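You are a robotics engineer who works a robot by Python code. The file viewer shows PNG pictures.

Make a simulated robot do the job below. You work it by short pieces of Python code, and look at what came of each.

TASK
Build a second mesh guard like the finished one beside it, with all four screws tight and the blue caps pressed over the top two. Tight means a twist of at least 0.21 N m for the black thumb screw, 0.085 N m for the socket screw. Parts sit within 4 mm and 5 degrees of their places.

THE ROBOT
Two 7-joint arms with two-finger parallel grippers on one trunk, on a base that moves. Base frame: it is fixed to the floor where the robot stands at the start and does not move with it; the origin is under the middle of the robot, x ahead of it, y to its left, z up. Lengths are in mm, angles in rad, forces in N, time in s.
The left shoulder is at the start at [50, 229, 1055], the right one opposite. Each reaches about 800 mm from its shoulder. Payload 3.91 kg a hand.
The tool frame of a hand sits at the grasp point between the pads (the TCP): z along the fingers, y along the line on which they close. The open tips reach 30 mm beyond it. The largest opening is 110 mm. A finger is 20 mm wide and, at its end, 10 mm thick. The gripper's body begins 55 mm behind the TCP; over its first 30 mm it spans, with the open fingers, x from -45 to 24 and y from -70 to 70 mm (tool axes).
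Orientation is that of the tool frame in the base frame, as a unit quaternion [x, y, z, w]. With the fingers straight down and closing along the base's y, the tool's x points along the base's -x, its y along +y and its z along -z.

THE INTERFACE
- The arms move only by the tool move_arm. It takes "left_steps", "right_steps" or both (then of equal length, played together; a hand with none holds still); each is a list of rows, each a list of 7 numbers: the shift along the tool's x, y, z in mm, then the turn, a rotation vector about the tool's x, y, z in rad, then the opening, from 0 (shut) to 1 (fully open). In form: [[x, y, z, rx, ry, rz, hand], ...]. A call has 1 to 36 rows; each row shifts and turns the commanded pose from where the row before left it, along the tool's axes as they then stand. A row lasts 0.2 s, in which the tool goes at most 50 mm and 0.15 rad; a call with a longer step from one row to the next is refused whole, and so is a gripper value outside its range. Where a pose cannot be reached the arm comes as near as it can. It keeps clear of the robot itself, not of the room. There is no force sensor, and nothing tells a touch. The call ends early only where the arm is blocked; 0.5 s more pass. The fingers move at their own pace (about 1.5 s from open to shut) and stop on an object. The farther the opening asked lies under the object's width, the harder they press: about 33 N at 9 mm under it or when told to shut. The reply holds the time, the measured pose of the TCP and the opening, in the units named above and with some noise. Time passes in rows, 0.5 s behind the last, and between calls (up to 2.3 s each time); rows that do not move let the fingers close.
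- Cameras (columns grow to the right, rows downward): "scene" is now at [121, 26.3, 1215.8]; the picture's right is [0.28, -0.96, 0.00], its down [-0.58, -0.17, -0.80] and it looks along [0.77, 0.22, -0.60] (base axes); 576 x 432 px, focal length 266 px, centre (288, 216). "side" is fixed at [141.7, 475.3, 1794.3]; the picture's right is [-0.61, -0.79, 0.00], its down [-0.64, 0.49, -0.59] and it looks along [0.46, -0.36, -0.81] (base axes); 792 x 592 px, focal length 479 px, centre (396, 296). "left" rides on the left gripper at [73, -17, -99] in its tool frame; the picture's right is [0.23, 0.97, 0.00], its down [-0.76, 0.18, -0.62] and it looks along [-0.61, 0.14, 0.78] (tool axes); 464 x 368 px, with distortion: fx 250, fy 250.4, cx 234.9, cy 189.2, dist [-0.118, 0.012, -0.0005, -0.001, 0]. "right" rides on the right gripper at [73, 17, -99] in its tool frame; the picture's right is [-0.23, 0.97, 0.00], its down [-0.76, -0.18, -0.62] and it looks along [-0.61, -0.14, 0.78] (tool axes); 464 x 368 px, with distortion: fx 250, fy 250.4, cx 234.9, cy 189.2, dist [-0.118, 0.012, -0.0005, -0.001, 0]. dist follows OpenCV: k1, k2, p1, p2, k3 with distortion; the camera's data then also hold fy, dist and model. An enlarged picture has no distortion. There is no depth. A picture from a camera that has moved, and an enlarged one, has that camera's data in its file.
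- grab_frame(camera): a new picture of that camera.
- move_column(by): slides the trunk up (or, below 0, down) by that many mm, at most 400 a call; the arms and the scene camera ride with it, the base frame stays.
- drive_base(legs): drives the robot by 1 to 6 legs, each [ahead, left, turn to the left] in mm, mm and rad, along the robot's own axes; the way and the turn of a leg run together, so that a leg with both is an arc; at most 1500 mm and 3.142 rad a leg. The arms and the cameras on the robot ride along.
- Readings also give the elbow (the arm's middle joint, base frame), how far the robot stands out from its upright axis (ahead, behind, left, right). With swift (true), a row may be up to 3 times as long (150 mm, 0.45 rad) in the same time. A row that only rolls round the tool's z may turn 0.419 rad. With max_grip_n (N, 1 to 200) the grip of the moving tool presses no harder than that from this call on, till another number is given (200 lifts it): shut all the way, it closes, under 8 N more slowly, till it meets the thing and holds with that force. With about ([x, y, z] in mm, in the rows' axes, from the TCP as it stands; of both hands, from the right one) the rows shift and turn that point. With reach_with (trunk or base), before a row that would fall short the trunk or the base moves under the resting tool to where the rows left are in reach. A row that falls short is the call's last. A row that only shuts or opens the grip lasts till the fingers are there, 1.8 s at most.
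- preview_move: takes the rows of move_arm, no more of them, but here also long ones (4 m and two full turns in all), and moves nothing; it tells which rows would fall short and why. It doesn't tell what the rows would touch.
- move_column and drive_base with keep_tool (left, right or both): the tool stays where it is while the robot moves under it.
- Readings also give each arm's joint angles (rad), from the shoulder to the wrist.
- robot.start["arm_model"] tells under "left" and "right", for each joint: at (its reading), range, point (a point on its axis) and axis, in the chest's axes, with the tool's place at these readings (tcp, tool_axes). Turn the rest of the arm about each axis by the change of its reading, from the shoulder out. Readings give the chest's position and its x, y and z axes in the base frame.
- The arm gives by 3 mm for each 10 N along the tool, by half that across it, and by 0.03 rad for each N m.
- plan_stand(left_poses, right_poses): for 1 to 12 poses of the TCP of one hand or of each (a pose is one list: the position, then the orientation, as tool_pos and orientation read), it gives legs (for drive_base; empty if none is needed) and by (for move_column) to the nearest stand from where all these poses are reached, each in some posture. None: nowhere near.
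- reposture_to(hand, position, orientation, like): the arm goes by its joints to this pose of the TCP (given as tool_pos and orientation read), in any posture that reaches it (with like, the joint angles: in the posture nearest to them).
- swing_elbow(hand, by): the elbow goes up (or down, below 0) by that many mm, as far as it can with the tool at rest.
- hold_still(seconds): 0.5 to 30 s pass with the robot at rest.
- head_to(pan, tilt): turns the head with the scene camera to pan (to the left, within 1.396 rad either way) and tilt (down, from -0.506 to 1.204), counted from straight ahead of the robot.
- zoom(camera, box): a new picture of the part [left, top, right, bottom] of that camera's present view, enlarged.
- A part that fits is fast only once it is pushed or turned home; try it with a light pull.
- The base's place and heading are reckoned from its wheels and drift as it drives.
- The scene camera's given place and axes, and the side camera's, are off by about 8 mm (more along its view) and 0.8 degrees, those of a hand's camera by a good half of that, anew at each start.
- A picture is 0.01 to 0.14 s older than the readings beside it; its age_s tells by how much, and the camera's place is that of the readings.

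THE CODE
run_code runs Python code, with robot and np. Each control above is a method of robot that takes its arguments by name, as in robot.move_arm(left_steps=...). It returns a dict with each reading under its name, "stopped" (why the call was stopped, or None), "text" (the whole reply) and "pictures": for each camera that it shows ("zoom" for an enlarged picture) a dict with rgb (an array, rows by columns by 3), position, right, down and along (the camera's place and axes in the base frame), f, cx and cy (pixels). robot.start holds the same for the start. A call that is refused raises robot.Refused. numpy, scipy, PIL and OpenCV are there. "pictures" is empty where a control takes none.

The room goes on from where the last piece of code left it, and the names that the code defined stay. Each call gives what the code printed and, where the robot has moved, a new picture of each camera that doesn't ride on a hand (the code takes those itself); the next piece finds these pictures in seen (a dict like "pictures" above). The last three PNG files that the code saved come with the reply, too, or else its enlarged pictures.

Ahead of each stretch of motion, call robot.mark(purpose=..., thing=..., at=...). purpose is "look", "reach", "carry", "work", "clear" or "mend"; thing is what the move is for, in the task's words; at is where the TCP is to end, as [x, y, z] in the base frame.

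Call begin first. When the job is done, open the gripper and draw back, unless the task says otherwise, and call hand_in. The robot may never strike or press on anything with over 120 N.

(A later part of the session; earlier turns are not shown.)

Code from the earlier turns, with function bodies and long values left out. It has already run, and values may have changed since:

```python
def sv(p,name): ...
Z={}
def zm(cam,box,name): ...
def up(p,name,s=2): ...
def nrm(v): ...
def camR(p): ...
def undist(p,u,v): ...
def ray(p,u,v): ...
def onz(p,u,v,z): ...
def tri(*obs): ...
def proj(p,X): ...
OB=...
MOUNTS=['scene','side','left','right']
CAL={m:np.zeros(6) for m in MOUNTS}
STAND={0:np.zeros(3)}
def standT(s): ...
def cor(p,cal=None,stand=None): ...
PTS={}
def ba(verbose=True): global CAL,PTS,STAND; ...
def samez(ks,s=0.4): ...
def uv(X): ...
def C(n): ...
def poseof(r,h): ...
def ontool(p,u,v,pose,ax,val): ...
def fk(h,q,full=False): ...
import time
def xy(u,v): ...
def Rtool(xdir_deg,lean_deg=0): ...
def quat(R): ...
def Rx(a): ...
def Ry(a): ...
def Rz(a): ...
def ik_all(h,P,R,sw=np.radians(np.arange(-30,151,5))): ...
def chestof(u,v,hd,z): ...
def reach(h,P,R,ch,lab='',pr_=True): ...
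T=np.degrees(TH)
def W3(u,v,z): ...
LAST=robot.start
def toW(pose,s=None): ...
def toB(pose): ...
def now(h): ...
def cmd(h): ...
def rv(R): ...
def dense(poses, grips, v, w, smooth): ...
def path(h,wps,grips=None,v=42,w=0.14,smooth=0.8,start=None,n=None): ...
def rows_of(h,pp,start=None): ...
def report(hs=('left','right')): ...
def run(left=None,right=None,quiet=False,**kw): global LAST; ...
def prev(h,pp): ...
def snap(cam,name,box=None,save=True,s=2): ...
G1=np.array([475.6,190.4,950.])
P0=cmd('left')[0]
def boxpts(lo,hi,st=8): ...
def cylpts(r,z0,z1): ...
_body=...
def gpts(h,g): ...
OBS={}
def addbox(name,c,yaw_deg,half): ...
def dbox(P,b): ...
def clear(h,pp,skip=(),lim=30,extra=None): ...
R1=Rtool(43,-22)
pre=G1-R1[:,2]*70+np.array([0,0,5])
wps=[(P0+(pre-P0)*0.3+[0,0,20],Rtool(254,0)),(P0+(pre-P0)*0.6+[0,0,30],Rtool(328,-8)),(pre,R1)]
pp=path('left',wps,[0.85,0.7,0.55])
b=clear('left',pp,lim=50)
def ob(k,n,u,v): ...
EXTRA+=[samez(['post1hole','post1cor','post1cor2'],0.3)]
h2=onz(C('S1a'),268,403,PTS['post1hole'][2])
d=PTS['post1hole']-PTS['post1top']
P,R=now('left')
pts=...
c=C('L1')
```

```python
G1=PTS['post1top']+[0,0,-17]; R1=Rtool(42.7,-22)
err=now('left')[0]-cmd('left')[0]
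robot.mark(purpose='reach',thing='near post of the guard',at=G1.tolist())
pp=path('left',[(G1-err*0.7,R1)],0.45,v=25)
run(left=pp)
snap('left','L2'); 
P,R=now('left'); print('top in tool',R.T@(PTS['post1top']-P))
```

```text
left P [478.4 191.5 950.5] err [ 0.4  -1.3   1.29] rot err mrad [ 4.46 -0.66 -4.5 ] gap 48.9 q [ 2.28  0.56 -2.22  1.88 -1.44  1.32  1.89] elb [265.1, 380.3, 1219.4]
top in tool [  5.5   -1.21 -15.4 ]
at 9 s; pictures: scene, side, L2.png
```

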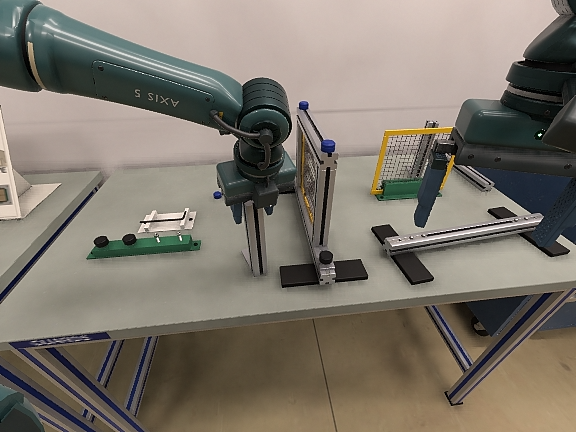

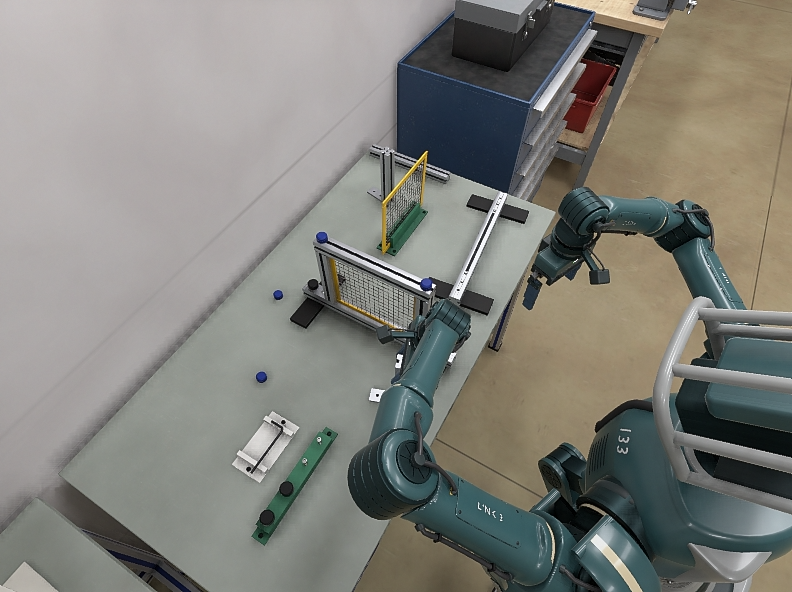

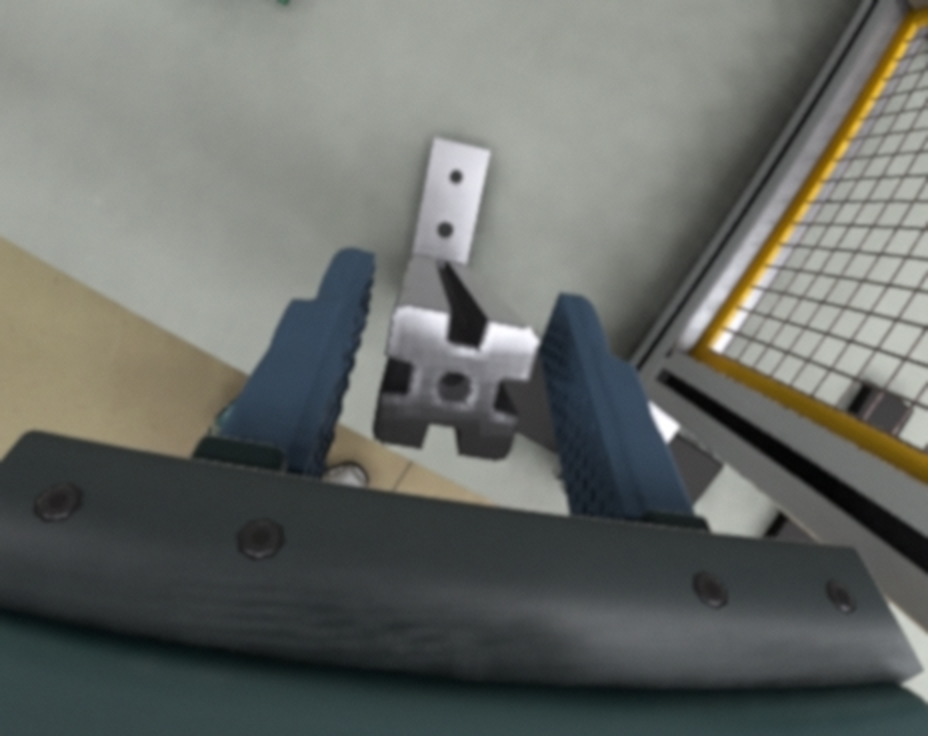

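```python
snap('left','L2a',[185,60,285,140]); snap('left','L2b',[175,140,295,240])
P,R=cmd('left')
run(left=[(P,R,0.0)])
snap('left','L3a',[185,60,285,140],save=False); snap('left','L3b',[160,115,310,240])
```

```text
left P [478.6 191.6 950.4] err [ 0.6  -1.2   1.19] rot err mrad [ 4.46 -0.66 -4.5 ] gap 29.9 q [ 2.28  0.56 -2.22  1.88 -1.44  1.32  1.89] elb [265.1, 380.3, 1219.4]
at 10 s; pictures: scene, side, L2a.png, L2b.png, L3b.png
```

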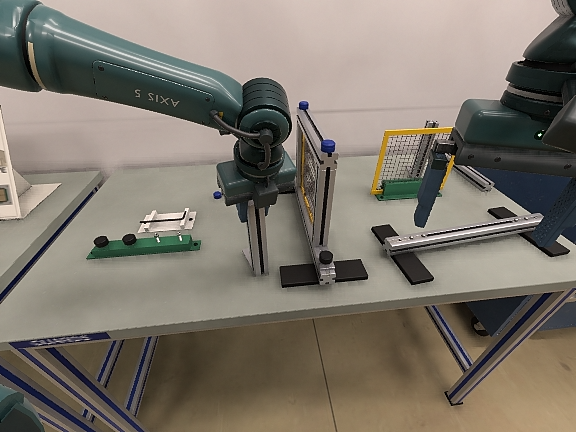

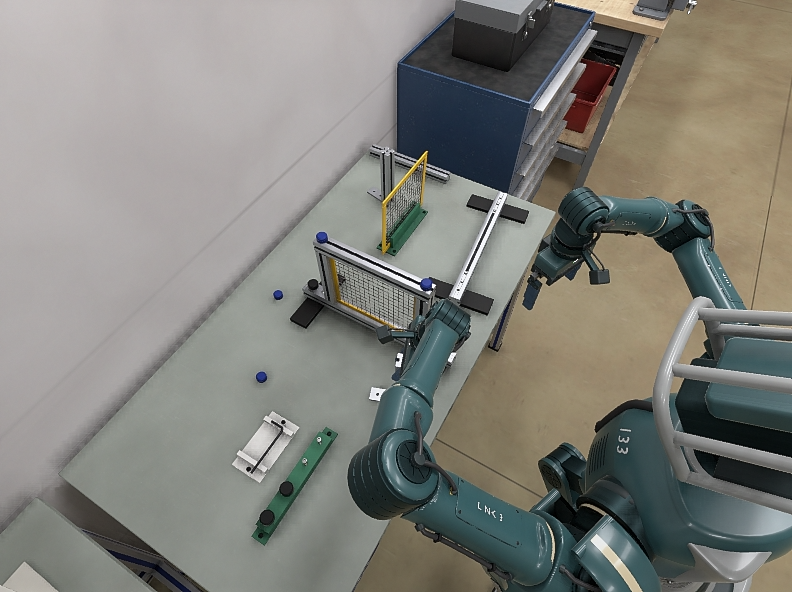

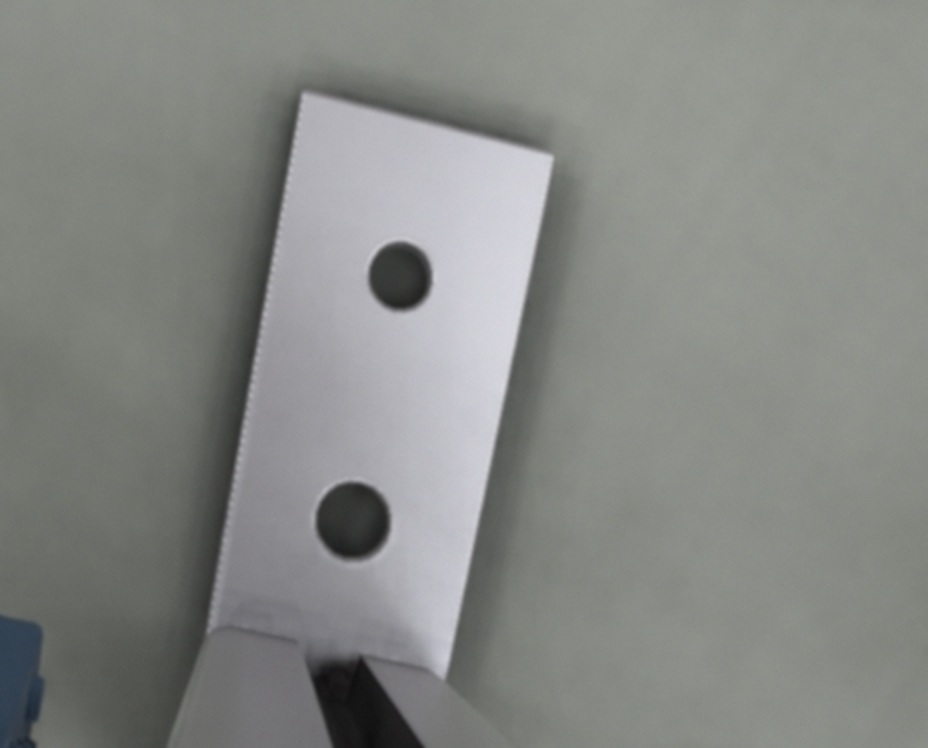

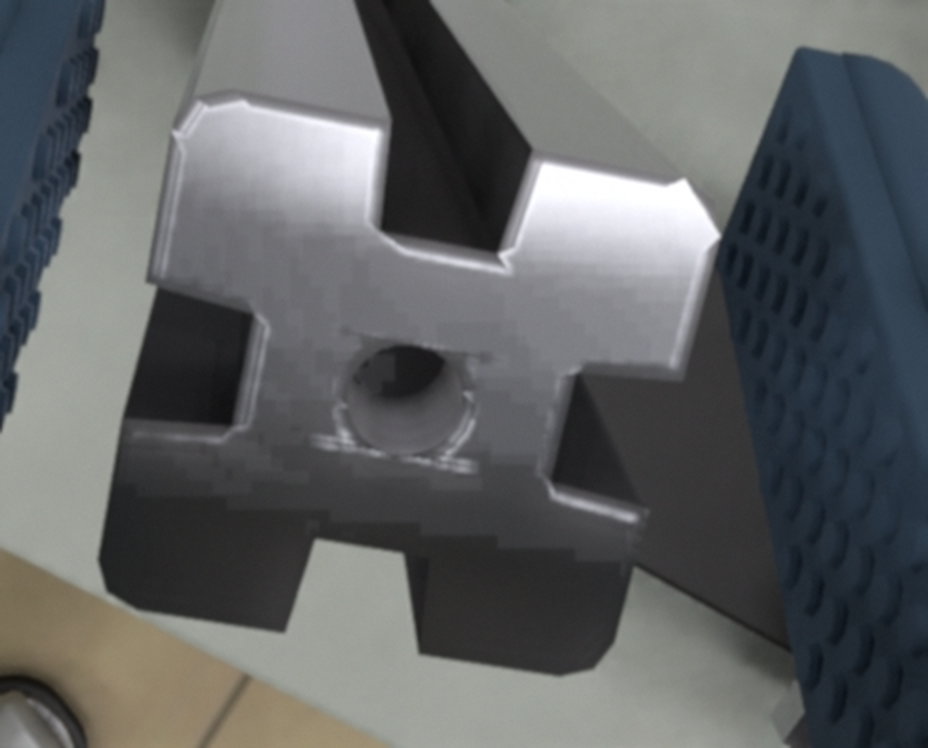

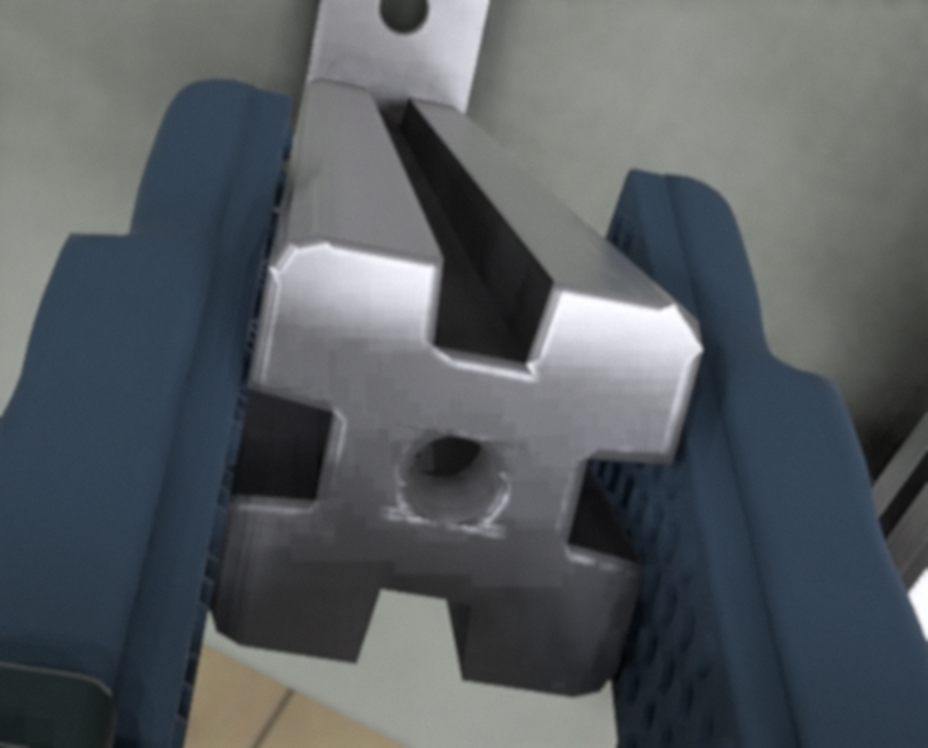

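```python
ob('post1top','L2b',405,399); ob('post1hole','L2a',400.5,275.5); ob('post1cor','L2a',303,91); ob('post1cor2','L2a',554,156)
ob('post1hole2','L2a',353,521); ob('post1hole2','S1a',268,403)
EXTRA[-1]=samez(['post1hole','post1hole2','post1cor','post1cor2'],0.3)
def vert(P):
    d=nrm(P['post1hole']-P['post1hole2']); e=P['post1top']-P['post1hole']; return [(d[0]*e[1]-d[1]*e[0])/0.7]
EXTRA.append(vert)
ba()
for k in ['post1top','post1hole','post1hole2','holeL','pinL2','pinL1','pinR1','pinR2','holeR']: print(k,PTS[k])
print(np.linalg.norm((PTS['post1hole']-PTS['post1top'])[:2]),np.linalg.norm(PTS['post1hole']-PTS['post1hole2']))
P,R=now('left'); print('top in tool (after grasp)',R.T@(onz(C('L3b'),453/2,478/2,PTS['post1top'][2])-P))
for B in [(190,-400,0,1100),(190,-430,0,1100)]:
    ch=chestof(*B); print('B',B)
    for d in (-62,-30,0,30,62):
        R=Rtool(T-84+d,20); reach('right',W3(565,-685,836)-22*R[:,2],R,ch,'thR %d'%d)
    for d in (-62,-30,0,30,62):
        R=Rtool(T+96+d,20); reach('left',W3(527,-320,836)-22*R[:,2],R,ch,'thL %d'%d)
for A in [(150,60,25,1100),(150,100,15,1100),(100,50,30,1080),(50,0,40,1080)]:
    ch=chestof(*A); print('A',A)
    for xd in (-150,-110,-70):
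        R=Rtool(T+xd,20); reach('right',W3(610,278,816)-22*R[:,2],R,ch,'pick %d'%xd)
```

```text
scene [ 0.5 -8.   0.2] [-0.12  0.09  0.21]
side [ 2.81 -1.82  0.15] [-0.14  0.18 -0.16]
left [1.46 0.63 6.15] [-0.33  0.21  0.13]
right [2.15 0.71 1.95] [-0.09  0.14 -0.08]
rms 0.5215226184841384
('l3', 'th2', array([1.97, 0.82]), np.float64(1.6237683049132632))
('d9', 'post1top', array([ 0.4 , -2.82]), np.float64(1.5592519017975042))
('d8', 'th2', array([2.23, 2.34]), np.float64(1.4985480434075158))
('L1a', 'post1top', array([-1.94,  0.69]), np.float64(1.4561310700950738))
('s3', 'th1', array([-0.34, -2.54]), np.float64(1.0903715446968258))
('l3', 'wC', array([-1.09, -0.68]), np.float64(0.9798747445470988))
post1top [476.18 191.64 969.39]
post1hole [518.32 230.28 791.33]
post1hole2 [497.83 211.64 791.32]
holeL [610.79 -89.99 826.  ]
pinL2 [ 624.36 -114.83  830.37]
pinL1 [ 638.67 -141.13  830.36]
pinR1 [ 758.25 -360.03  830.39]
pinR2 [ 772.84 -386.88  830.39]
holeR [ 785.75 -411.53  826.02]
57.17409476508923 27.707394927532153
top in tool (after grasp) [  5.56   0.83 -18.25]
B (190, -400, 0, 1100)
thR -62 right L=289  | q6+1 sw 29..150 q7 2.9..-2.5 q@105 [-0.9  1.8  0.6  2.3 -1.8  0.9 -2.8] | q6-1 sw 29..150 q7 -0.2..0.6 q@95 [ 1.4  1.5 -1.6  2.3  1.3 -1.1  0.3]
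thR -30 right L=326  | q6+1 sw 35..150 q7 2.5..2.0 q@95 [ 1.4  1.4 -1.6  2.1 -1.6  1.1  2.7] | q6-1 sw 35..150 q7 -0.7..-1.1 q@95 [ 1.4  1.4 -1.6  2.1  1.6 -1.1 -0.5]
thR 0 right L=362  | q6+1 sw 45..150 q7 2.0..1.4 q@100 [ 1.7  1.3 -2.   2.  -1.3  1.2  2. ] | q6-1 sw 45..150 q7 -1.1..-1.7 q@100 [ 1.7  1.3 -2.   2.   1.8 -1.2 -1.1]
thR 30 right L=390  | q6+1 sw 55..150 q7 1.6..1.0 q@105 [ 1.8  1.2 -2.1  1.9 -1.2  1.3  1.5] | q6-1 sw 55..150 q7 -1.5..-2.1 q@105 [ 1.8  1.2 -2.1  1.9  1.9 -1.3 -1.6]
thR 62 right L=406  | q6+1 sw 65..145 q7 1.1..0.7 q@110 [ 1.9  1.  -2.2  1.8 -1.2  1.4  1. ] | q6-1 sw 65..145 q7 -2.0..-2.4 q@110 [ 1.9  1.  -2.2  1.8  2.  -1.4 -2.1]
thL -62 left L=369  | q6+1 sw 50..145 q7 1.9..1.3 q@100 [ 1.6  0.6 -1.8  2.  -1.3  1.2  1.8] | q6-1 sw 50..145 q7 -1.3..-1.8 q@100 [ 1.6  0.6 -1.8  2.   1.9 -1.2 -1.3]
thL -30 left L=333  | q6+1 sw 40..140 q7 2.3..2.1 q@90 [ 1.4  0.8 -1.6  2.1 -1.5  1.2  2.5] | q6-1 sw 40..140 q7 -0.8..-1.1 q@90 [ 1.4  0.8 -1.6  2.1  1.6 -1.2 -0.7]
thL 0 left L=297  | q6+1 sw 35..59 q7 2.8..3.0 q@50 [ 0.6  0.6 -0.8  2.3 -2.   1.7  2.9] | q6-1 sw 35..135 q7 -0.4..0.0 q@90 [ 1.4  0.8 -1.7  2.3  1.4 -1.1 -0. ]
thL 30 left L=268  | q6+1 sw 35..140 q7 -3.0..-2.0 q@90 [ 1.4  0.8 -1.7  2.4 -2.   1.2 -2.5] | q6-1 sw 29..140 q7 0.1..1.2 q@90 [ 1.4  0.8 -1.7  2.4  1.1 -1.2  0.7]
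thL 62 left L=260  | q6+1 sw 45..150 q7 -2.2..-1.1 q@100 [ 1.6  0.6 -1.9  2.4 -2.1  1.3 -1.6] | q6-1 sw 45..150 q7 0.9..2.0 q@100 [ 1.6  0.6 -1.9  2.4  1.  -1.3  1.5]
B (190, -430, 0, 1100)
thR -62 right L=281  | q6+1 sw 55..150 q7 -3.0..-2.2 q@105 [-1.1  1.9  0.8  2.3 -1.9  0.9 -2.7] | q6-1 sw 29..150 q7 -0.1..0.9 q@95 [ 1.5  1.4 -1.7  2.3  1.2 -1.1  0.4]
thR -30 right L=316  | q6+1 sw 35..150 q7 2.5..2.2 q@100 [ 1.8  1.3 -2.   2.2 -1.6  1.   2.8] | q6-1 sw 35..150 q7 -0.6..-0.9 q@100 [ 1.8  1.3 -2.   2.2  1.6 -1.  -0.4]
thR 0 right L=353  | q6+1 sw 45..150 q7 2.1..1.5 q@105 [ 1.9  1.2 -2.2  2.  -1.3  1.   2.1] | q6-1 sw 45..150 q7 -1.0..-1.6 q@105 [ 1.9  1.2 -2.2  2.   1.8 -1.  -1. ]
thR 30 right L=383  | q6+1 sw 55..150 q7 1.7..1.1 q@110 [ 1.9  1.1 -2.2  1.9 -1.1  1.2  1.6] | q6-1 sw 55..150 q7 -1.5..-2.1 q@110 [ 1.9  1.1 -2.2  1.9  2.  -1.2 -1.6]
thR 62 right L=401  | q6+1 sw 65..140 q7 1.2..0.8 q@110 [ 1.9  1.  -2.2  1.8 -1.2  1.3  1.1] | q6-1 sw 65..140 q7 -1.9..-2.3 q@110 [ 1.9  1.  -2.2  1.8  2.  -1.3 -2. ]
thL -62 left L=362  | q6+1 sw 50..140 q7 1.8..1.4 q@95 [ 1.5  0.8 -1.7  2.  -1.3  1.3  1.8] | q6-1 sw 50..140 q7 -1.3..-1.8 q@95 [ 1.5  0.8 -1.7  2.   1.8 -1.3 -1.4]
thL -30 left L=327  | q6+1 sw 40..135 q7 2.3..2.1 q@95 [ 1.5  0.9 -1.8  2.1 -1.5  1.1  2.4] | q6-1 sw 40..135 q7 -0.9..-1.1 q@95 [ 1.5  0.9 -1.8  2.1  1.7 -1.1 -0.8]
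thL 0 left L=291  | q6+1 sw 35..85 q7 2.7..3.0 q@59 [ 0.7  0.8 -0.9  2.3 -1.9  1.6  2.9] | q6-1 sw 35..130 q7 -0.4..-0.1 q@90 [ 1.4  0.9 -1.6  2.3  1.4 -1.1 -0.1]
thL 30 left L=260  | q6+1 sw 40..130 q7 -3.0..-2.2 q@95 [ 1.5  0.9 -1.8  2.4 -2.   1.1 -2.5] | q6-1 sw 35..130 q7 0.1..0.9 q@90 [ 1.4  0.9 -1.7  2.4  1.1 -1.2  0.6]
thL 62 left L=247  | q6+1 sw 40..140 q7 -2.4..-1.3 q@95 [ 1.5  0.8 -1.8  2.4 -2.1  1.3 -1.8] | q6-1 sw 40..140 q7 0.7..1.9 q@95 [ 1.5  0.8 -1.8  2.4  1.  -1.3  1.4]
A (150, 60, 25, 1100)
pick -150 right L=456  | q6+1 sw 29..150 q7 -2.4..-1.7 q@90 [ 1.4  0.3 -1.7  1.6 -2.   1.3 -1.8] | q6-1 sw -5..150 q7 0.3..1.4 q@75 [ 1.2  0.3 -1.4  1.6  0.9 -1.5  1.2]
pick -110 right L=454  | q6+1 sw 10..150 q7 3.0..-2.8 q@95 [ 1.5  0.4 -1.7  1.6 -1.8  1.1 -2.6] | q6-1 sw -10..150 q7 -0.4..0.4 q@70 [ 1.2  0.3 -1.3  1.6  1.1 -1.4  0.4]
pick -70 right L=488  | q6+1 sw 0..145 q7 2.2..2.3 q@75 [ 1.2  0.4 -1.4  1.4 -1.7  1.3  2.7] | q6-1 sw -14..145 q7 -1.2..-0.9 q@65 [ 1.1  0.3 -1.2  1.4  1.3 -1.4 -0.5]
A (150, 100, 15, 1100)
pick -150 right L=462  | q6+1 sw 29..150 q7 -2.5..-1.8 q@90 [ 1.4  0.2 -1.7  1.6 -2.   1.3 -1.9] | q6-1 sw -5..150 q7 0.2..1.3 q@75 [ 1.3  0.2 -1.5  1.6  0.9 -1.5  1.1]
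pick -110 right L=464  | q6+1 sw 10..150 q7 2.9..-3.0 q@95 [ 1.5  0.2 -1.7  1.5 -1.8  1.1 -2.7] | q6-1 sw -5..150 q7 -0.4..0.2 q@75 [ 1.2  0.3 -1.4  1.5  1.1 -1.3  0.3]
pick -70 right L=501  | q6+1 sw 0..150 q7 2.1..2.0 q@75 [ 1.3  0.2 -1.4  1.4 -1.7  1.3  2.6] | q6-1 sw -10..150 q7 -1.2..-1.1 q@70 [ 1.2  0.2 -1.3  1.4  1.4 -1.4 -0.6]
A (100, 50, 30, 1080)
pick -150 right L=470  | q6+1 sw -10..150 q7 -2.9..-1.9 q@90 [ 1.5  0.4 -1.6  1.5 -2.   1.3 -1.9] | q6-1 sw -10..150 q7 0.2..1.2 q@70 [ 1.2  0.3 -1.3  1.5  0.9 -1.5  1.1]
pick -110 right L=472  | q6+1 sw 10..145 q7 2.9..-2.9 q@95 [ 1.5  0.5 -1.7  1.5 -1.7  1.1 -2.7] | q6-1 sw -14..145 q7 -0.5..0.2 q@65 [ 1.1  0.4 -1.1  1.5  1.1 -1.4  0.3]
pick -70 right L=507  | q6+1 sw 0..145 q7 2.1..2.2 q@75 [ 1.3  0.4 -1.3  1.3 -1.7  1.3  2.6] | q6-1 sw -20..145 q7 -1.3..-1.0 q@65 [ 1.2  0.4 -1.1  1.3  1.3 -1.4 -0.6]
A (50, 0, 40, 1080)
pick -150 right L=500  | q6+1 sw -14..145 q7 -3.0..-2.0 q@85 [ 1.4  0.5 -1.5  1.4 -2.   1.4 -2. ] | q6-1 sw -20..145 q7 0.1..1.1 q@65 [ 1.2  0.4 -1.1  1.4  0.9 -1.5  1. ]
pick -110 right L=501  | q6+1 sw -29..135 q7 2.4..-3.0 q@90 [ 1.4  0.6 -1.6  1.4 -1.8  1.1 -2.9] | q6-1 sw -29..140 q7 -0.7..0.1 q@55 [ 1.   0.4 -0.9  1.4  1.  -1.5  0.1]
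pick -70 right L=537  | q6+1 sw 0..140 q7 2.1..2.2 q@70 [ 1.2  0.5 -1.2  1.1 -1.7  1.4  2.5] | q6-1 sw -29..140 q7 -1.4..-1.0 q@55 [ 1.1  0.4 -0.9  1.1  1.2 -1.5 -0.7]
at 10 s; pictures: none, as the robot has not moved
```

```python
P,R=now('left'); Rp=Rz(np.radians(42.7)); top=PTS['post1top']
postpts=np.concatenate([boxpts([-15,-15,-186],[15,15,0]),boxpts([15,-15,-186],[76,15,-180])])
held1=((postpts@Rp.T+top)-P)@R
OBS.pop('post1')
Pc,Rc=cmd('left')
wl=[(Pc+[0,0,50],Rc),(np.array([400,150,1050.]),Rtool(10,-22)),(np.array([335,100,1065.]),Rtool(-65,-22))]
ppl=path('left',wl,0.0,v=35,w=0.125)
Pr,Rr=cmd('right')
wr=[(np.array([385,-190,1105.]),Rtool(125,0)),(np.array([385,-240,1115.]),Rtool(55,0))]
ppr=path('right',wr,[0.75,0.5],n=len(ppl))
print(len(ppl)); clear('left',ppl[3:],lim=50,extra=held1); clear('right',ppr,lim=50)
from scipy.spatial import cKDTree
def mutual(ppl,ppr,el=None,er=None):
    m=[]
    N=max(len(ppl),len(ppr))
    for i in range(N):
        a=ppl[min(i,len(ppl)-1)];b=ppr[min(i,len(ppr)-1)]
        A=np.concatenate(list(gpts('left',a[2]).values())+([el] if el is not None else []))@a[1].T+a[0]
        B=np.concatenate(list(gpts('right',b[2]).values())+([er] if er is not None else []))@b[1].T+b[0]
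        m.append(cKDTree(A).query(B)[0].min())
    print('hands apart',round(min(m),1),int(np.argmin(m))); return min(m)
m=mutual(ppl,ppr,held1)
r1=prev('left',ppl); r2=prev('right',ppr)
print(max(np.linalg.norm(r[3:6]) for r in rows_of('right',ppr)[0]),max(np.linalg.norm(r[3:6]) for r in rows_of('left',ppl)[0]))
```

```text
21
clear {}
clear {}
hands apart 133.1 0
every row is in reach
every row is in reach
0.1286032080416877 0.1199081165492289
at 10 s; pictures: scene, side
```

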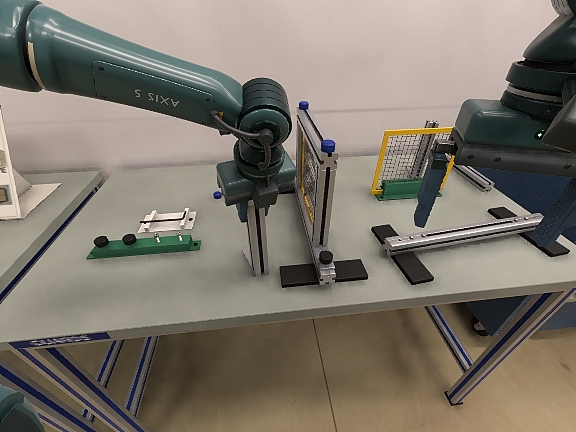

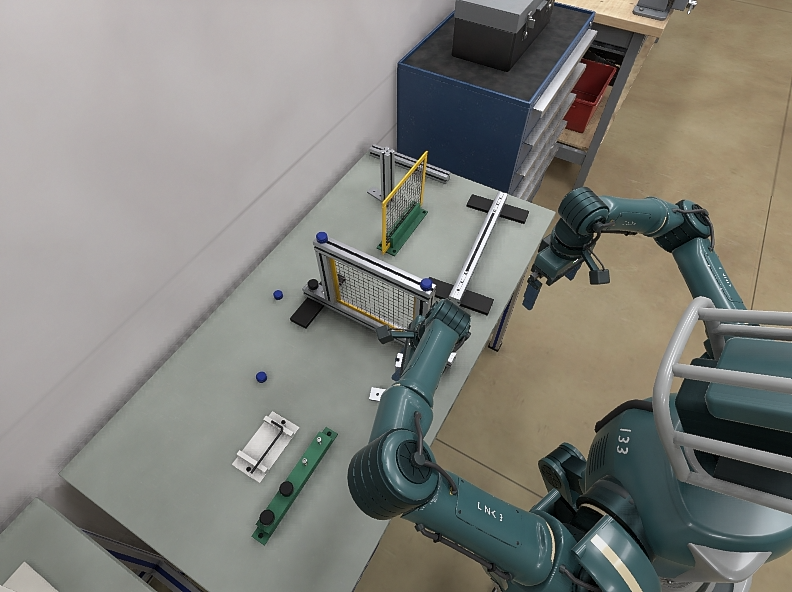

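```python
robot.mark(purpose='carry',thing='near post of the guard',at=[335,100,1065])
run(left=ppl,right=ppr)
snap('left','L4a',[185,60,285,140]); snap('left','L4b',[160,115,310,240],save=False)
robot.mark(purpose='look',thing='table edge and screws',at=[335,100,1065])
LAST=robot.head_to(pan=0.0,tilt=1.0); print(LAST['text'])
```

```text
left P [ 335.    98.3 1066.3] err [ 0.  -1.7  1.3] rot err mrad [ 2.65 -1.81 -0.33] gap 29.9 q [ 2.29  0.84 -1.67  2.16 -1.    1.29  0.2 ] elb [212.7, 447.2, 1198.1]
right P [ 384.9 -241.  1115.6] err [-0.1 -1.   0.6] rot err mrad [0.85 2.7  3.15] gap 55.8 q [ 2.4   0.88 -1.82  1.76 -0.97  1.86 -0.05] elb [197.1, -455.2, 1210.7]
time_s: 15.4
left_tool_pos: [335.2, 98.4, 1066.3]
left_orientation: [0.828, -0.527, 0.162, 0.101]
left_finger_gap: 29.9
left_joint angles: [2.297, 0.846, -1.674, 2.161, -1.004, 1.295, 0.197]
left_elbow: [212.7, 447.2, 1198.1]
right_tool_pos: [385.3, -240.8, 1115.4]
right_orientation: [0.886, 0.463, -0.001, 0.0]
right_finger_gap: 55.8
right_joint angles: [2.4, 0.874, -1.819, 1.763, -0.974, 1.862, -0.054]
right_elbow: [195.1, -456.1, 1209.1]
trunk travel left (down, up): [-275.0, 228.0]
robot x, y, heading: [-0.9, -3.1, -0.001]
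stands out: [467.0, 295.0, 509.0, 522.0]
chest position: [0.4, 0.3, 1055.0]
chest axes: [[1.0, 0.0, -0.0001], [0.0, 1.0, 0.0], [0.0001, 0.0, 1.0]]
head pan, tilt: [0.0, 1.0]
at 15 s; pictures: scene, side, L4a.png
```

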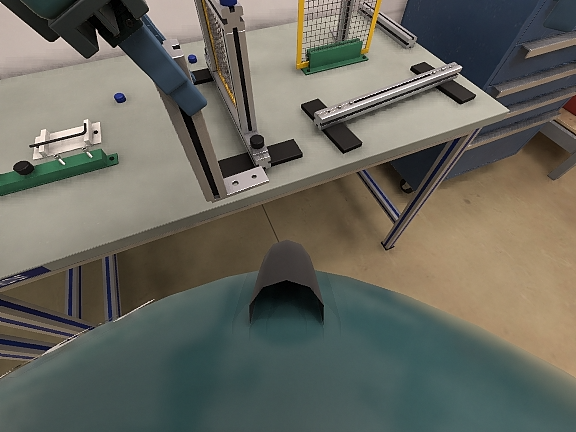

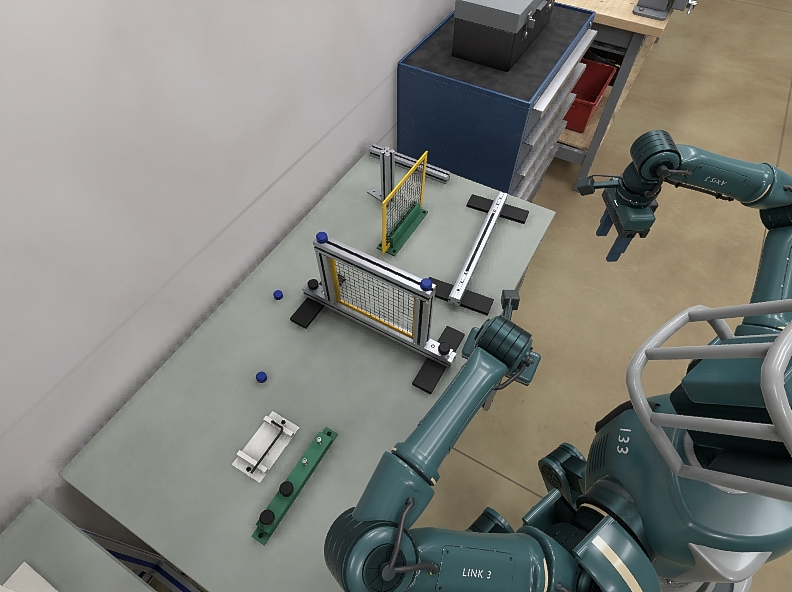

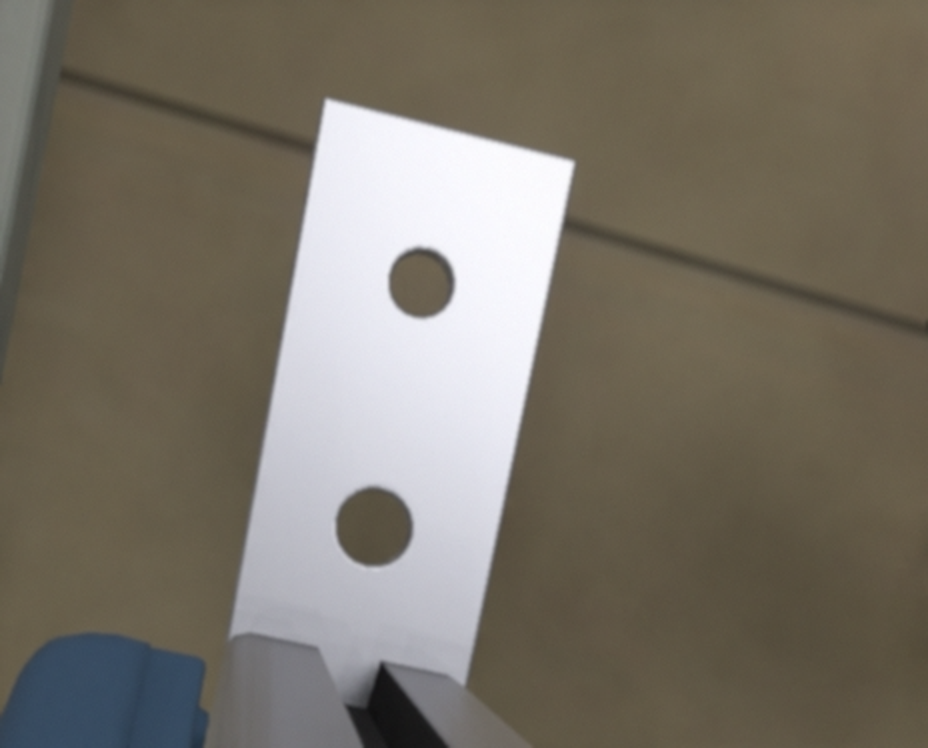

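```python
snap('left','L4'); snap('right','R4'); snap('side','S4a',[390,300,522,399])
```

```text
at 15 s; pictures: L4.png, R4.png, S4a.png
```

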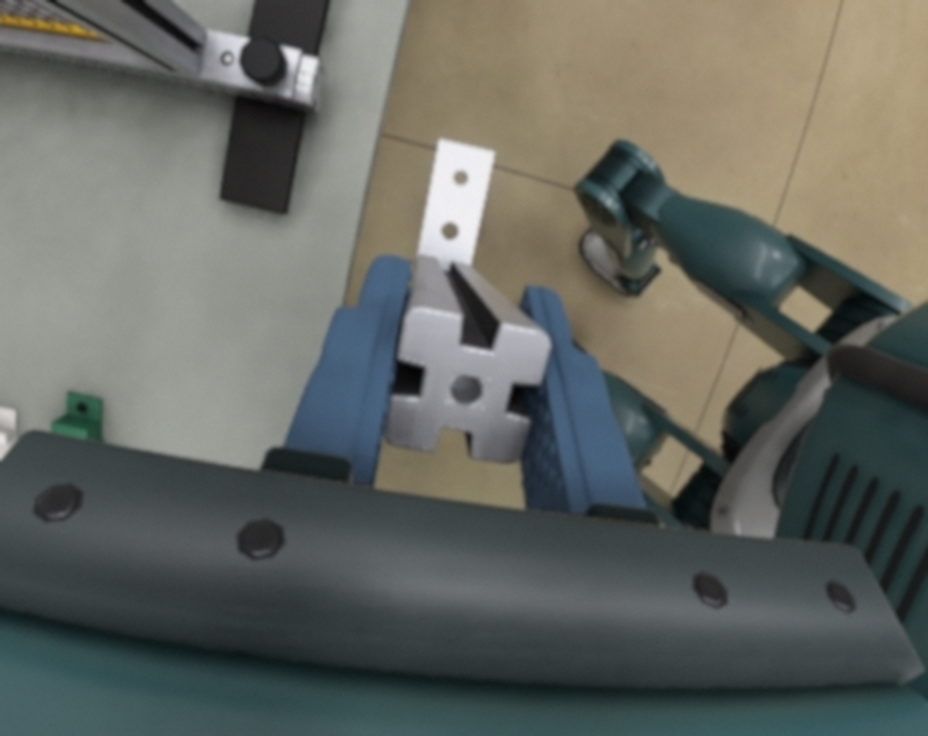

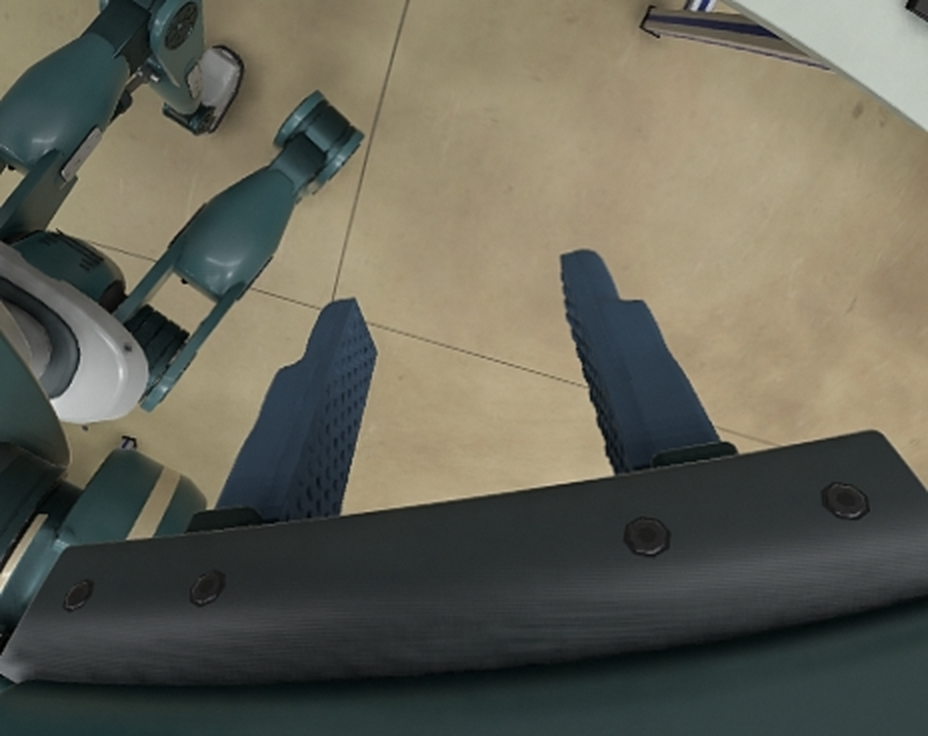

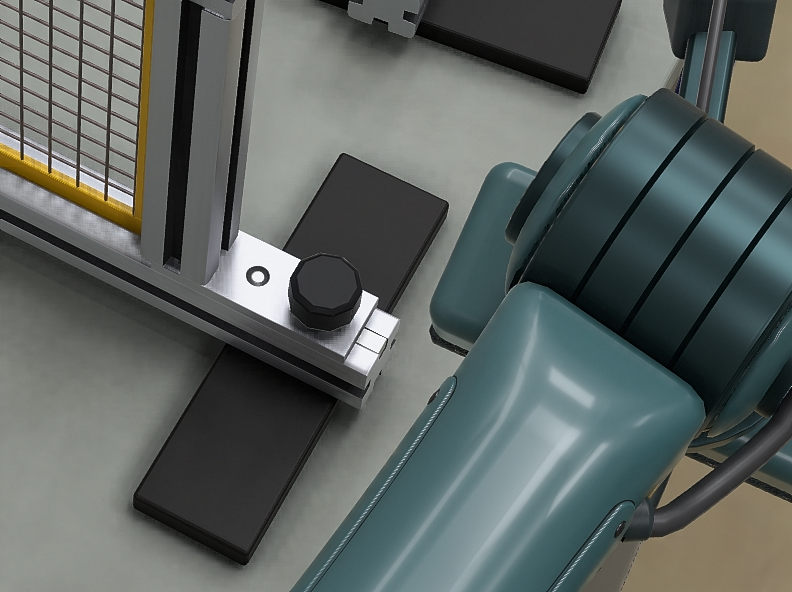

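```python
print('knee',tri((C('L4'),306,86),(C('R4'),161,64)))
print('hip front R',tri((C('L4'),415,172),(C('R4'),62,160)))
snap('left','L4c',[85,0,185,110]); snap('scene','C4a',[195,125,315,215]); snap('scene','C4b',[295,75,391,160])
```

```text
knee (array([ 198.52, -138.62,  478.94]), array([2.4, 2.4]))
hip front R (array([-40.34, -88.88, 741.01]), array([4.21, 4.21]))
at 15 s; pictures: L4c.png, C4a.png, C4b.png
```

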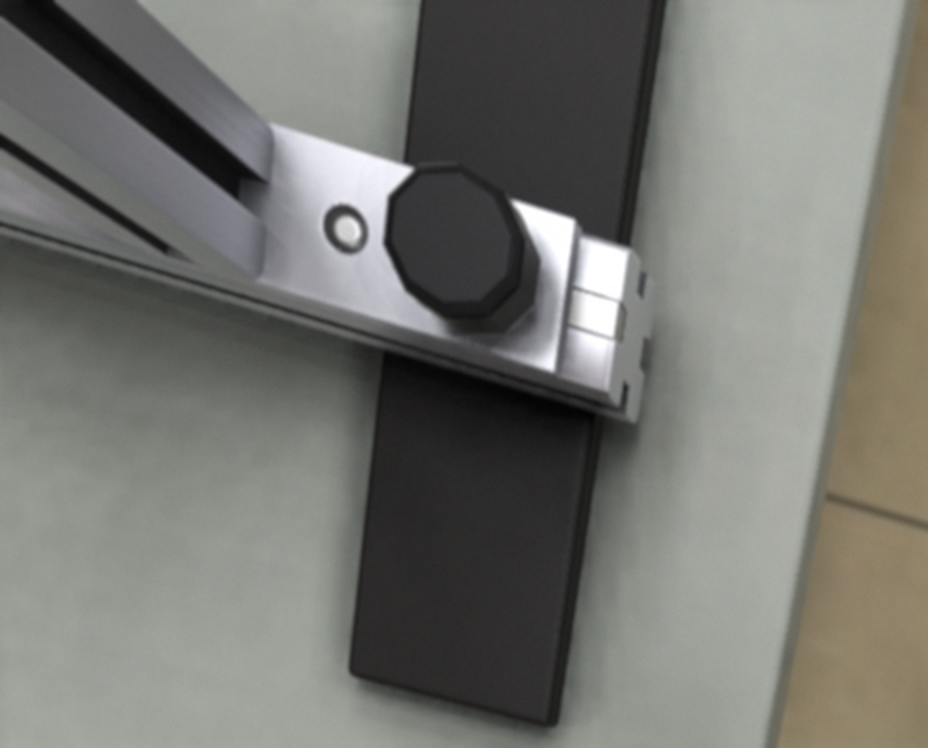

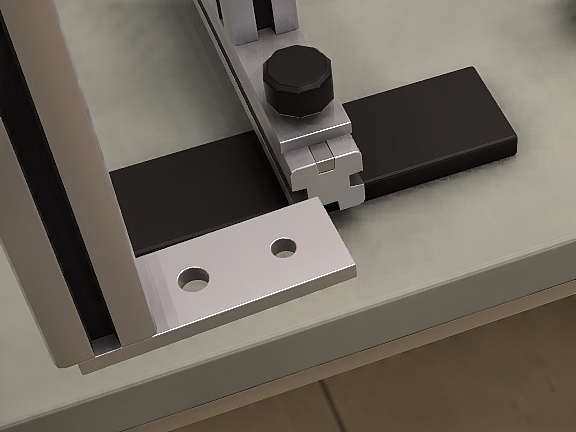

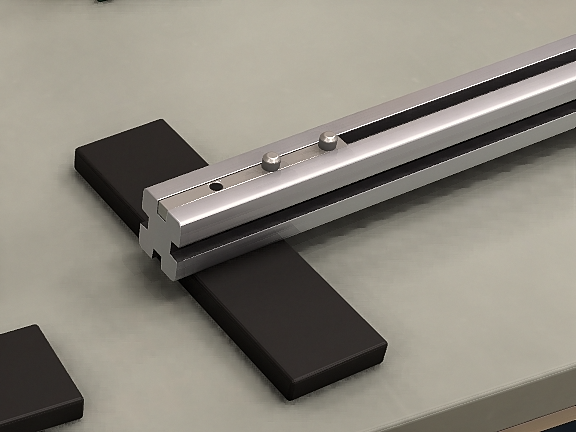

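```python
snap('scene','C4c',[395,45,491,117]); snap('side','S4b',[410,240,542,339]); snap('scene','C4d',[10,85,130,185])
```

```text
at 15 s; pictures: C4c.png, S4b.png, C4d.png
```

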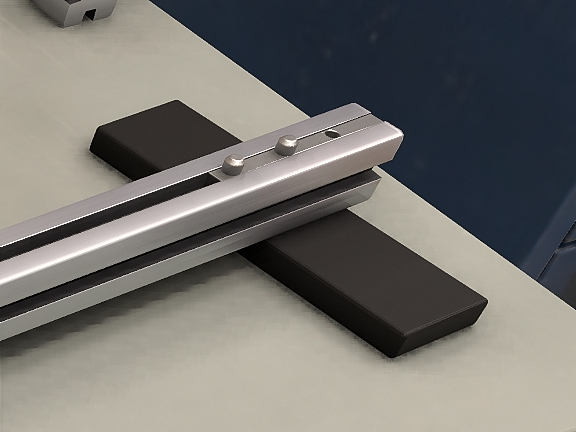

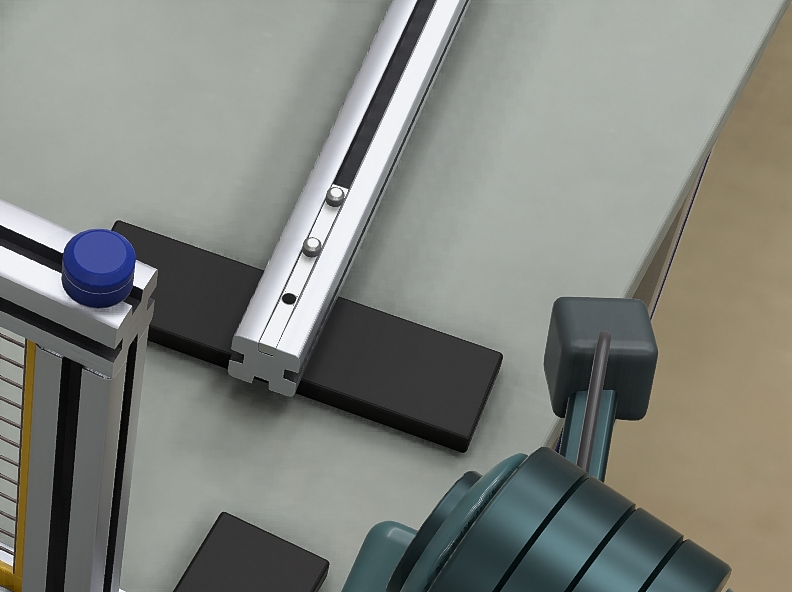

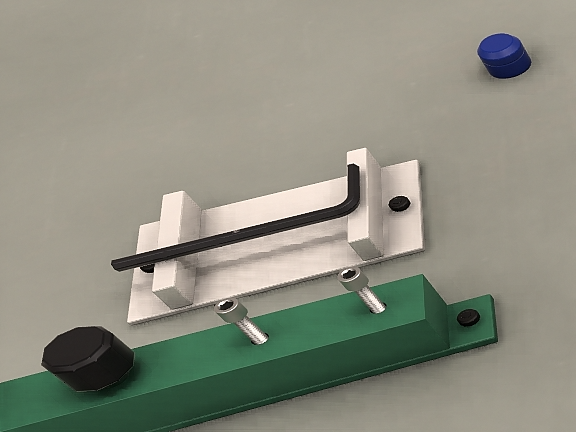

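```python
for k,u,v in [('holeL',216,186.5),('pinL2',271.5,157),('pinL1',328.5,136)]: ob(k,'C4b',u,v)
for k,u,v in [('holeR',332,134),('pinR2',288.5,139.5),('pinR1',234.5,160)]: ob(k,'C4c',u,v)
for k,u,v in [('holeL',289,298.5),('pinL2',312,243.5),('pinL1',335,194),('capNear',99,254)]: ob(k,'S4b',u,v)
for k,u,v in [('sock1',348.5,274),('sock2',225,305.5),('th1',77,346),('boltG',469,316),('boltW',399.5,201),('gA',492,295),('gB',497,338),('wA',418,160),('wC',128,320),('cap1',499,45)]: ob(k,'C4d',u,v)
ob('thNear','C4a',297,66); ob('thNear','L4c',452,241); ob('thNear','S4a',325,284)
ob('gpin','L4c',348,230); ob('gpin','S4a',258,276)
ob('gfc1','L4c',578,218); ob('gfc1','S4a',378,295); ob('gfc1','C4a',351,121); ob('gfc1','d1',329,255)
ob('gfc2','L4c',557,371); ob('gfc2','S4a',344,358); ob('gfc2','C4a',280,141); ob('gfc2','d1',238,264)
ob('h1a','L4a',422,282.5); ob('h1a','C4a',283.5,248); ob('h1b','L4a',374.5,526.5); ob('h1b','C4a',193,279.5)
ob('h1c','L4a',326,98); ob('h1c','C4a',318,197); ob('h1d','L4a',575,160); ob('h1d','C4a',355,264)
for n in Z: Z[n].setdefault('grp',None)
GRP={}
def grp(n):
    p=Z[n]
    return None if p['mount']=='side' else (p['mount'],p['stand'],tuple(np.round(np.array(p['position'])/1.0)),tuple(np.round(np.array(p['along']),3)))
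def ba(verbose=True,free=None):
    global CAL,STAND,PTS,GRP
    from scipy.sparse import lil_matrix
    names=[k for k,o in OB.items() if len(o)>1]; ni={k:i for i,k in enumerate(names)}
    sts=[s for s in STAND if s!=0]
    X0=[PTS[k] if k in PTS else tri(*[(cor(Z[a]),u,v) for a,u,v in OB[k]])[0] for k in names]
    byp={}
    for i,k in enumerate(names):
        for a,u,v in OB[k]: byp.setdefault(a,[]).append((i,u,v))
    byp={a:np.array(l) for a,l in byp.items()}
    pics=[a for a in byp if Z[a]['mount']!='side']
    gl=sorted(set(grp(a) for a in pics),key=str); gi={a:gl.index(grp(a)) for a in pics}
    o1=24+3*len(sts); o2=o1+6*len(gl)
    x0=np.concatenate([CAL[m] for m in MOUNTS]+[STAND[s] for s in sts]+[GRP.get(g,np.zeros(6)) for g in gl]+X0)
    def unp(x):
        cal={m:x[6*i:6*i+6] for i,m in enumerate(MOUNTS)}
        st={0:np.zeros(3)}; st.update({s:x[24+3*i:27+3*i] for i,s in enumerate(sts)})
        return cal,st,x[o1:o2].reshape(-1,6),x[o2:].reshape(-1,3)
    def res(x,rep=False):
        cal,st,G,P=unp(x); r=[]; lab=[]
        for a,l in byp.items():
            m=Z[a]['mount']; q=cor(Z[a],{m:cal[m]+(G[gi[a]] if a in gi else 0)},st)
            sig=np.hypot(0.8,Z[a]['f']*0.0005)
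            e=(proj(q,P[l[:,0].astype(int)])-l[:,1:])/sig; r.append(e.ravel())
            if rep: lab+=[(a,names[int(i)],ee*sig,round(float(np.linalg.norm(ee)),1)) for i,ee in zip(l[:,0],e)]
        if rep: return lab
        for m in MOUNTS:
            s=1 if m in('scene','side') else 0.55
            r.append(cal[m]/(s*np.array([4.5,4.5,8,.008,.008,.008])))
        for s in sts: r.append(st[s]/np.array([20,20,0.03]))
        r.append((G/np.array([.3,.3,.3,.001,.001,.001])).ravel())
        Pd=dict(zip(names,P))
        for f in EXTRA: r.append(np.atleast_1d(f(Pd)))
        return np.concatenate(r)
    # Gauss-Newton with grouped finite differences
    from scipy.optimize._numdiff import approx_derivative, group_columns
    r0=res(x0); S=lil_matrix((len(r0),len(x0)),dtype=int); k=0
    for a,l in byp.items():
        m=MOUNTS.index(Z[a]['mount'])
        for i in l[:,0].astype(int):
            S[k:k+2,6*m:6*m+6]=1; S[k:k+2,o2+3*i:o2+3*i+3]=1
            if a in gi:
                S[k:k+2,o1+6*gi[a]:o1+6*gi[a]+6]=1
                if Z[a]['stand']!=0: j=24+3*sts.index(Z[a]['stand']); S[k:k+2,j:j+3]=1
            k+=2
    nobs=k
    for j in range(o2): S[k+j,j]=1
    k+=o2
    class Spy(dict):
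        def __getitem__(s,key): s.used.add(key); return dict.__getitem__(s,key)
    for f in EXTRA:
        sp=Spy(zip(names,unp(x0)[3])); sp.used=set(); n=len(np.atleast_1d(f(sp)))
        for key in sp.used: S[k:k+n,o2+3*ni[key]:o2+3*ni[key]+3]=1
        k+=n
    S=S.tocsc(); gc=group_columns(S); x=x0.copy()
    for it in range(8):
        r=res(x); J=approx_derivative(res,x,method='2-point',abs_step=1e-5,sparsity=(S,gc),f0=r).toarray()
        w=np.ones(len(r)); w[:nobs]=1/np.sqrt(1+(r[:nobs]/2)**2)
        H=J.T@(J*w[:,None]); dx=-np.linalg.solve(H+1e-9*np.eye(len(x)),J.T@(w*r)); x+=dx
        if np.abs(dx[o2:]).max()<0.02: break
    CAL,STAND,G,P=unp(x); PTS=dict(zip(names,P)); GRP=dict(zip(gl,G))
    global SD
    sd=np.sqrt(np.diag(np.linalg.inv(H+1e-9*np.eye(len(x))))); SD=dict(zip(names,sd[o2:].reshape(-1,3)))
    if verbose:
        for i,m in enumerate(MOUNTS): print(m,CAL[m][:3],np.degrees(CAL[m][3:]),'sd',sd[6*i:6*i+3],np.degrees(sd[6*i+3:6*i+6]))
        for s in sts: print('stand',s,STAND[s][:2],np.degrees(STAND[s][2]))
        lab=res(x,True); print('rms',np.sqrt(np.mean([l[3]**2 for l in lab])))
        for l in sorted(lab,key=lambda l:-l[3])[:5]: print(l)
def C(n):
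    p=Z[n]; m=p['mount']; return cor(p,{m:CAL[m]+GRP.get(grp(n),0)})
tp4=Z['L4a']['tool']
def inplane(tp,ks,s=0.3,st=0): return lambda P:[ (toW(tp,st)[1].T@(np.mean([P[k] for k in kk],0)-toW(tp,st)[0]))[1]/s for kk in ks]
def eqd(a,b,c,d,s=0.2): return lambda P:[(np.linalg.norm((P[a]-P[b])[:2])-np.linalg.norm((P[c]-P[d])[:2]))/s]
def dist(a,b,L,s=0.2): return lambda P:[(np.linalg.norm(P[a]-P[b])-L)/s]
EXTRA+=[inplane(tp4,[['h1a'],['h1b'],['h1c','h1d']],0.5),eqd('h1a','h1b','post1hole','post1hole2'),eqd('holeL','pinL2','post1hole','post1hole2'),eqd('holeR','pinR2','post1hole','post1hole2'),
        eqd('holeL','pinL1','post1hole','post1top',0.3),eqd('holeR','pinR1','post1hole','post1top',0.3),dist('h1c','h1d',30,0.3),dist('post1cor','post1cor2',30,0.3),samez(['gfc1','gfc2'],0.3),eqd('pinL1','pinR1','capNear','capFar',0.4)]
t=time.time(); ba(); print(time.time()-t)
for k in ['post1top','post1hole','post1hole2','holeL','pinL2','pinL1','pinR1','pinR2','holeR','gfc1','gpin','thNear','capNear','capFar','th1','th2','sock1','sock2','gA','cap1','footA','h1a','h1b']: print(k,PTS[k],uv(PTS[k]),SD[k])
D=lambda a,b:round(float(np.linalg.norm((PTS[a]-PTS[b])[:2])),2)
print(D('holeL','pinL2'),D('pinL2','pinL1'),D('pinL1','pinR1'),D('h1c','h1d'),D('thNear','capNear'))
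for k in ['h1a','h1b','h1c','h1d']: print(k,tp4[1].T@(PTS[k]-tp4[0]))
```

```text
scene [ 2.12 -9.33 -1.47] [-0.16 -0.02  0.2 ] sd [0.73 0.94 1.23] [0.09 0.09 0.1 ]
side [ 4.69 -5.17 -3.02] [-0.27  0.1  -0.13] sd [1.97 1.87 2.6 ] [0.09 0.1  0.11]
left [1.05 1.74 4.49] [-0.3   0.28  0.17] sd [0.38 0.71 1.28] [0.08 0.08 0.11]
right [2.11 1.75 3.8 ] [-0.1   0.16 -0.12] sd [1.51 1.44 1.56] [0.18 0.19 0.17]
rms 0.7788721275310705
('l3', 'th2', array([2.87, 0.77]), 3.4)
('s3', 'th1', array([-0.24, -2.69]), 2.3)
('d9', 'post1top', array([-0.53, -2.2 ]), 2.2)
('l3', 'th1', array([1.41, 0.48]), 1.7)
('d8', 'th2', array([1.2 , 1.52]), 1.7)
1.396594524383545
post1top [475.79 191.31 970.89] [512.77  -6.22] [0.41 0.28 1.47]
post1hole [518.5  230.11 791.25] [567.11  13.18] [0.53 0.39 1.93]
post1hole2 [497.83 211.31 791.24] [540.81   3.77] [0.49 0.37 1.94]
holeL [610.46 -90.44 827.85] [ 528.83 -318.09] [1.07 0.97 1.91]
pinL2 [ 623.83 -114.97  832.42] [ 531.74 -345.88] [1.12 1.04 1.89]
pinL1 [ 638.07 -141.14  832.46] [ 534.84 -375.51] [1.2  1.14 1.89]
pinR1 [ 757.11 -359.39  832.46] [ 560.86 -622.75] [1.82 1.95 1.89]
pinR2 [ 771.26 -385.71  832.73] [ 563.81 -652.48] [1.92 2.06 1.9 ]
holeR [ 784.3  -410.39  828.1 ] [ 566.36 -680.28] [1.96 2.14 1.91]
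gfc1 [487.89  35.4  833.33] [ 464.03 -154.81] [0.69 0.53 1.82]
gpin [523.07  66.53 833.73] [ 508.48 -139.59] [1.12 0.63 2.75]
thNear [498.2   55.88 851.51] [ 481.42 -139.87] [0.72 0.48 1.8 ]
capNear [ 551.11   78.46 1056.22] [ 538.94 -139.35] [0.96 0.55 1.43]
capFar [ 780.75  173.41 1055.9 ] [ 787.44 -139.95] [1.58 1.   1.54]
th1 [457.05 491.99 827.47] [611.02 278.57] [0.89 1.22 2.03]
th2 [433.79 547.49 827.41] [610.88 338.75] [0.95 1.39 2.06]
sock1 [498.74 391.48 829.22] [610.89 169.76] [0.88 0.93 2.  ]
sock2 [479.44 437.55 829.18] [610.77 219.71] [0.86 1.04 2.  ]
gA [528.68 360.93 787.06] [626.79 130.04] [0.92 0.85 2.16]
cap1 [711.15 411.26 802.23] [814.58 106.38] [4.02 2.76 3.62]
footA [ 846.78 -339.75  797.47] [ 651.19 -639.08] [2.47 2.12 2.22]
h1a [360.03  45.83 905.02] [350.   -96.05] [0.34 0.43 1.62]
h1b [348.23  71.17 905.02] [348.84 -68.12] [0.32 0.4  1.62]
27.94 29.79 248.6 29.67 57.52
h1a [ -6.23  -0.09 171.32]
h1b [-32.17  -0.09 160.9 ]
h1c [  9.18 -14.98 178.16]
h1d [  9.36  14.69 177.33]
at 15 s; pictures: none, as the robot has not moved
```

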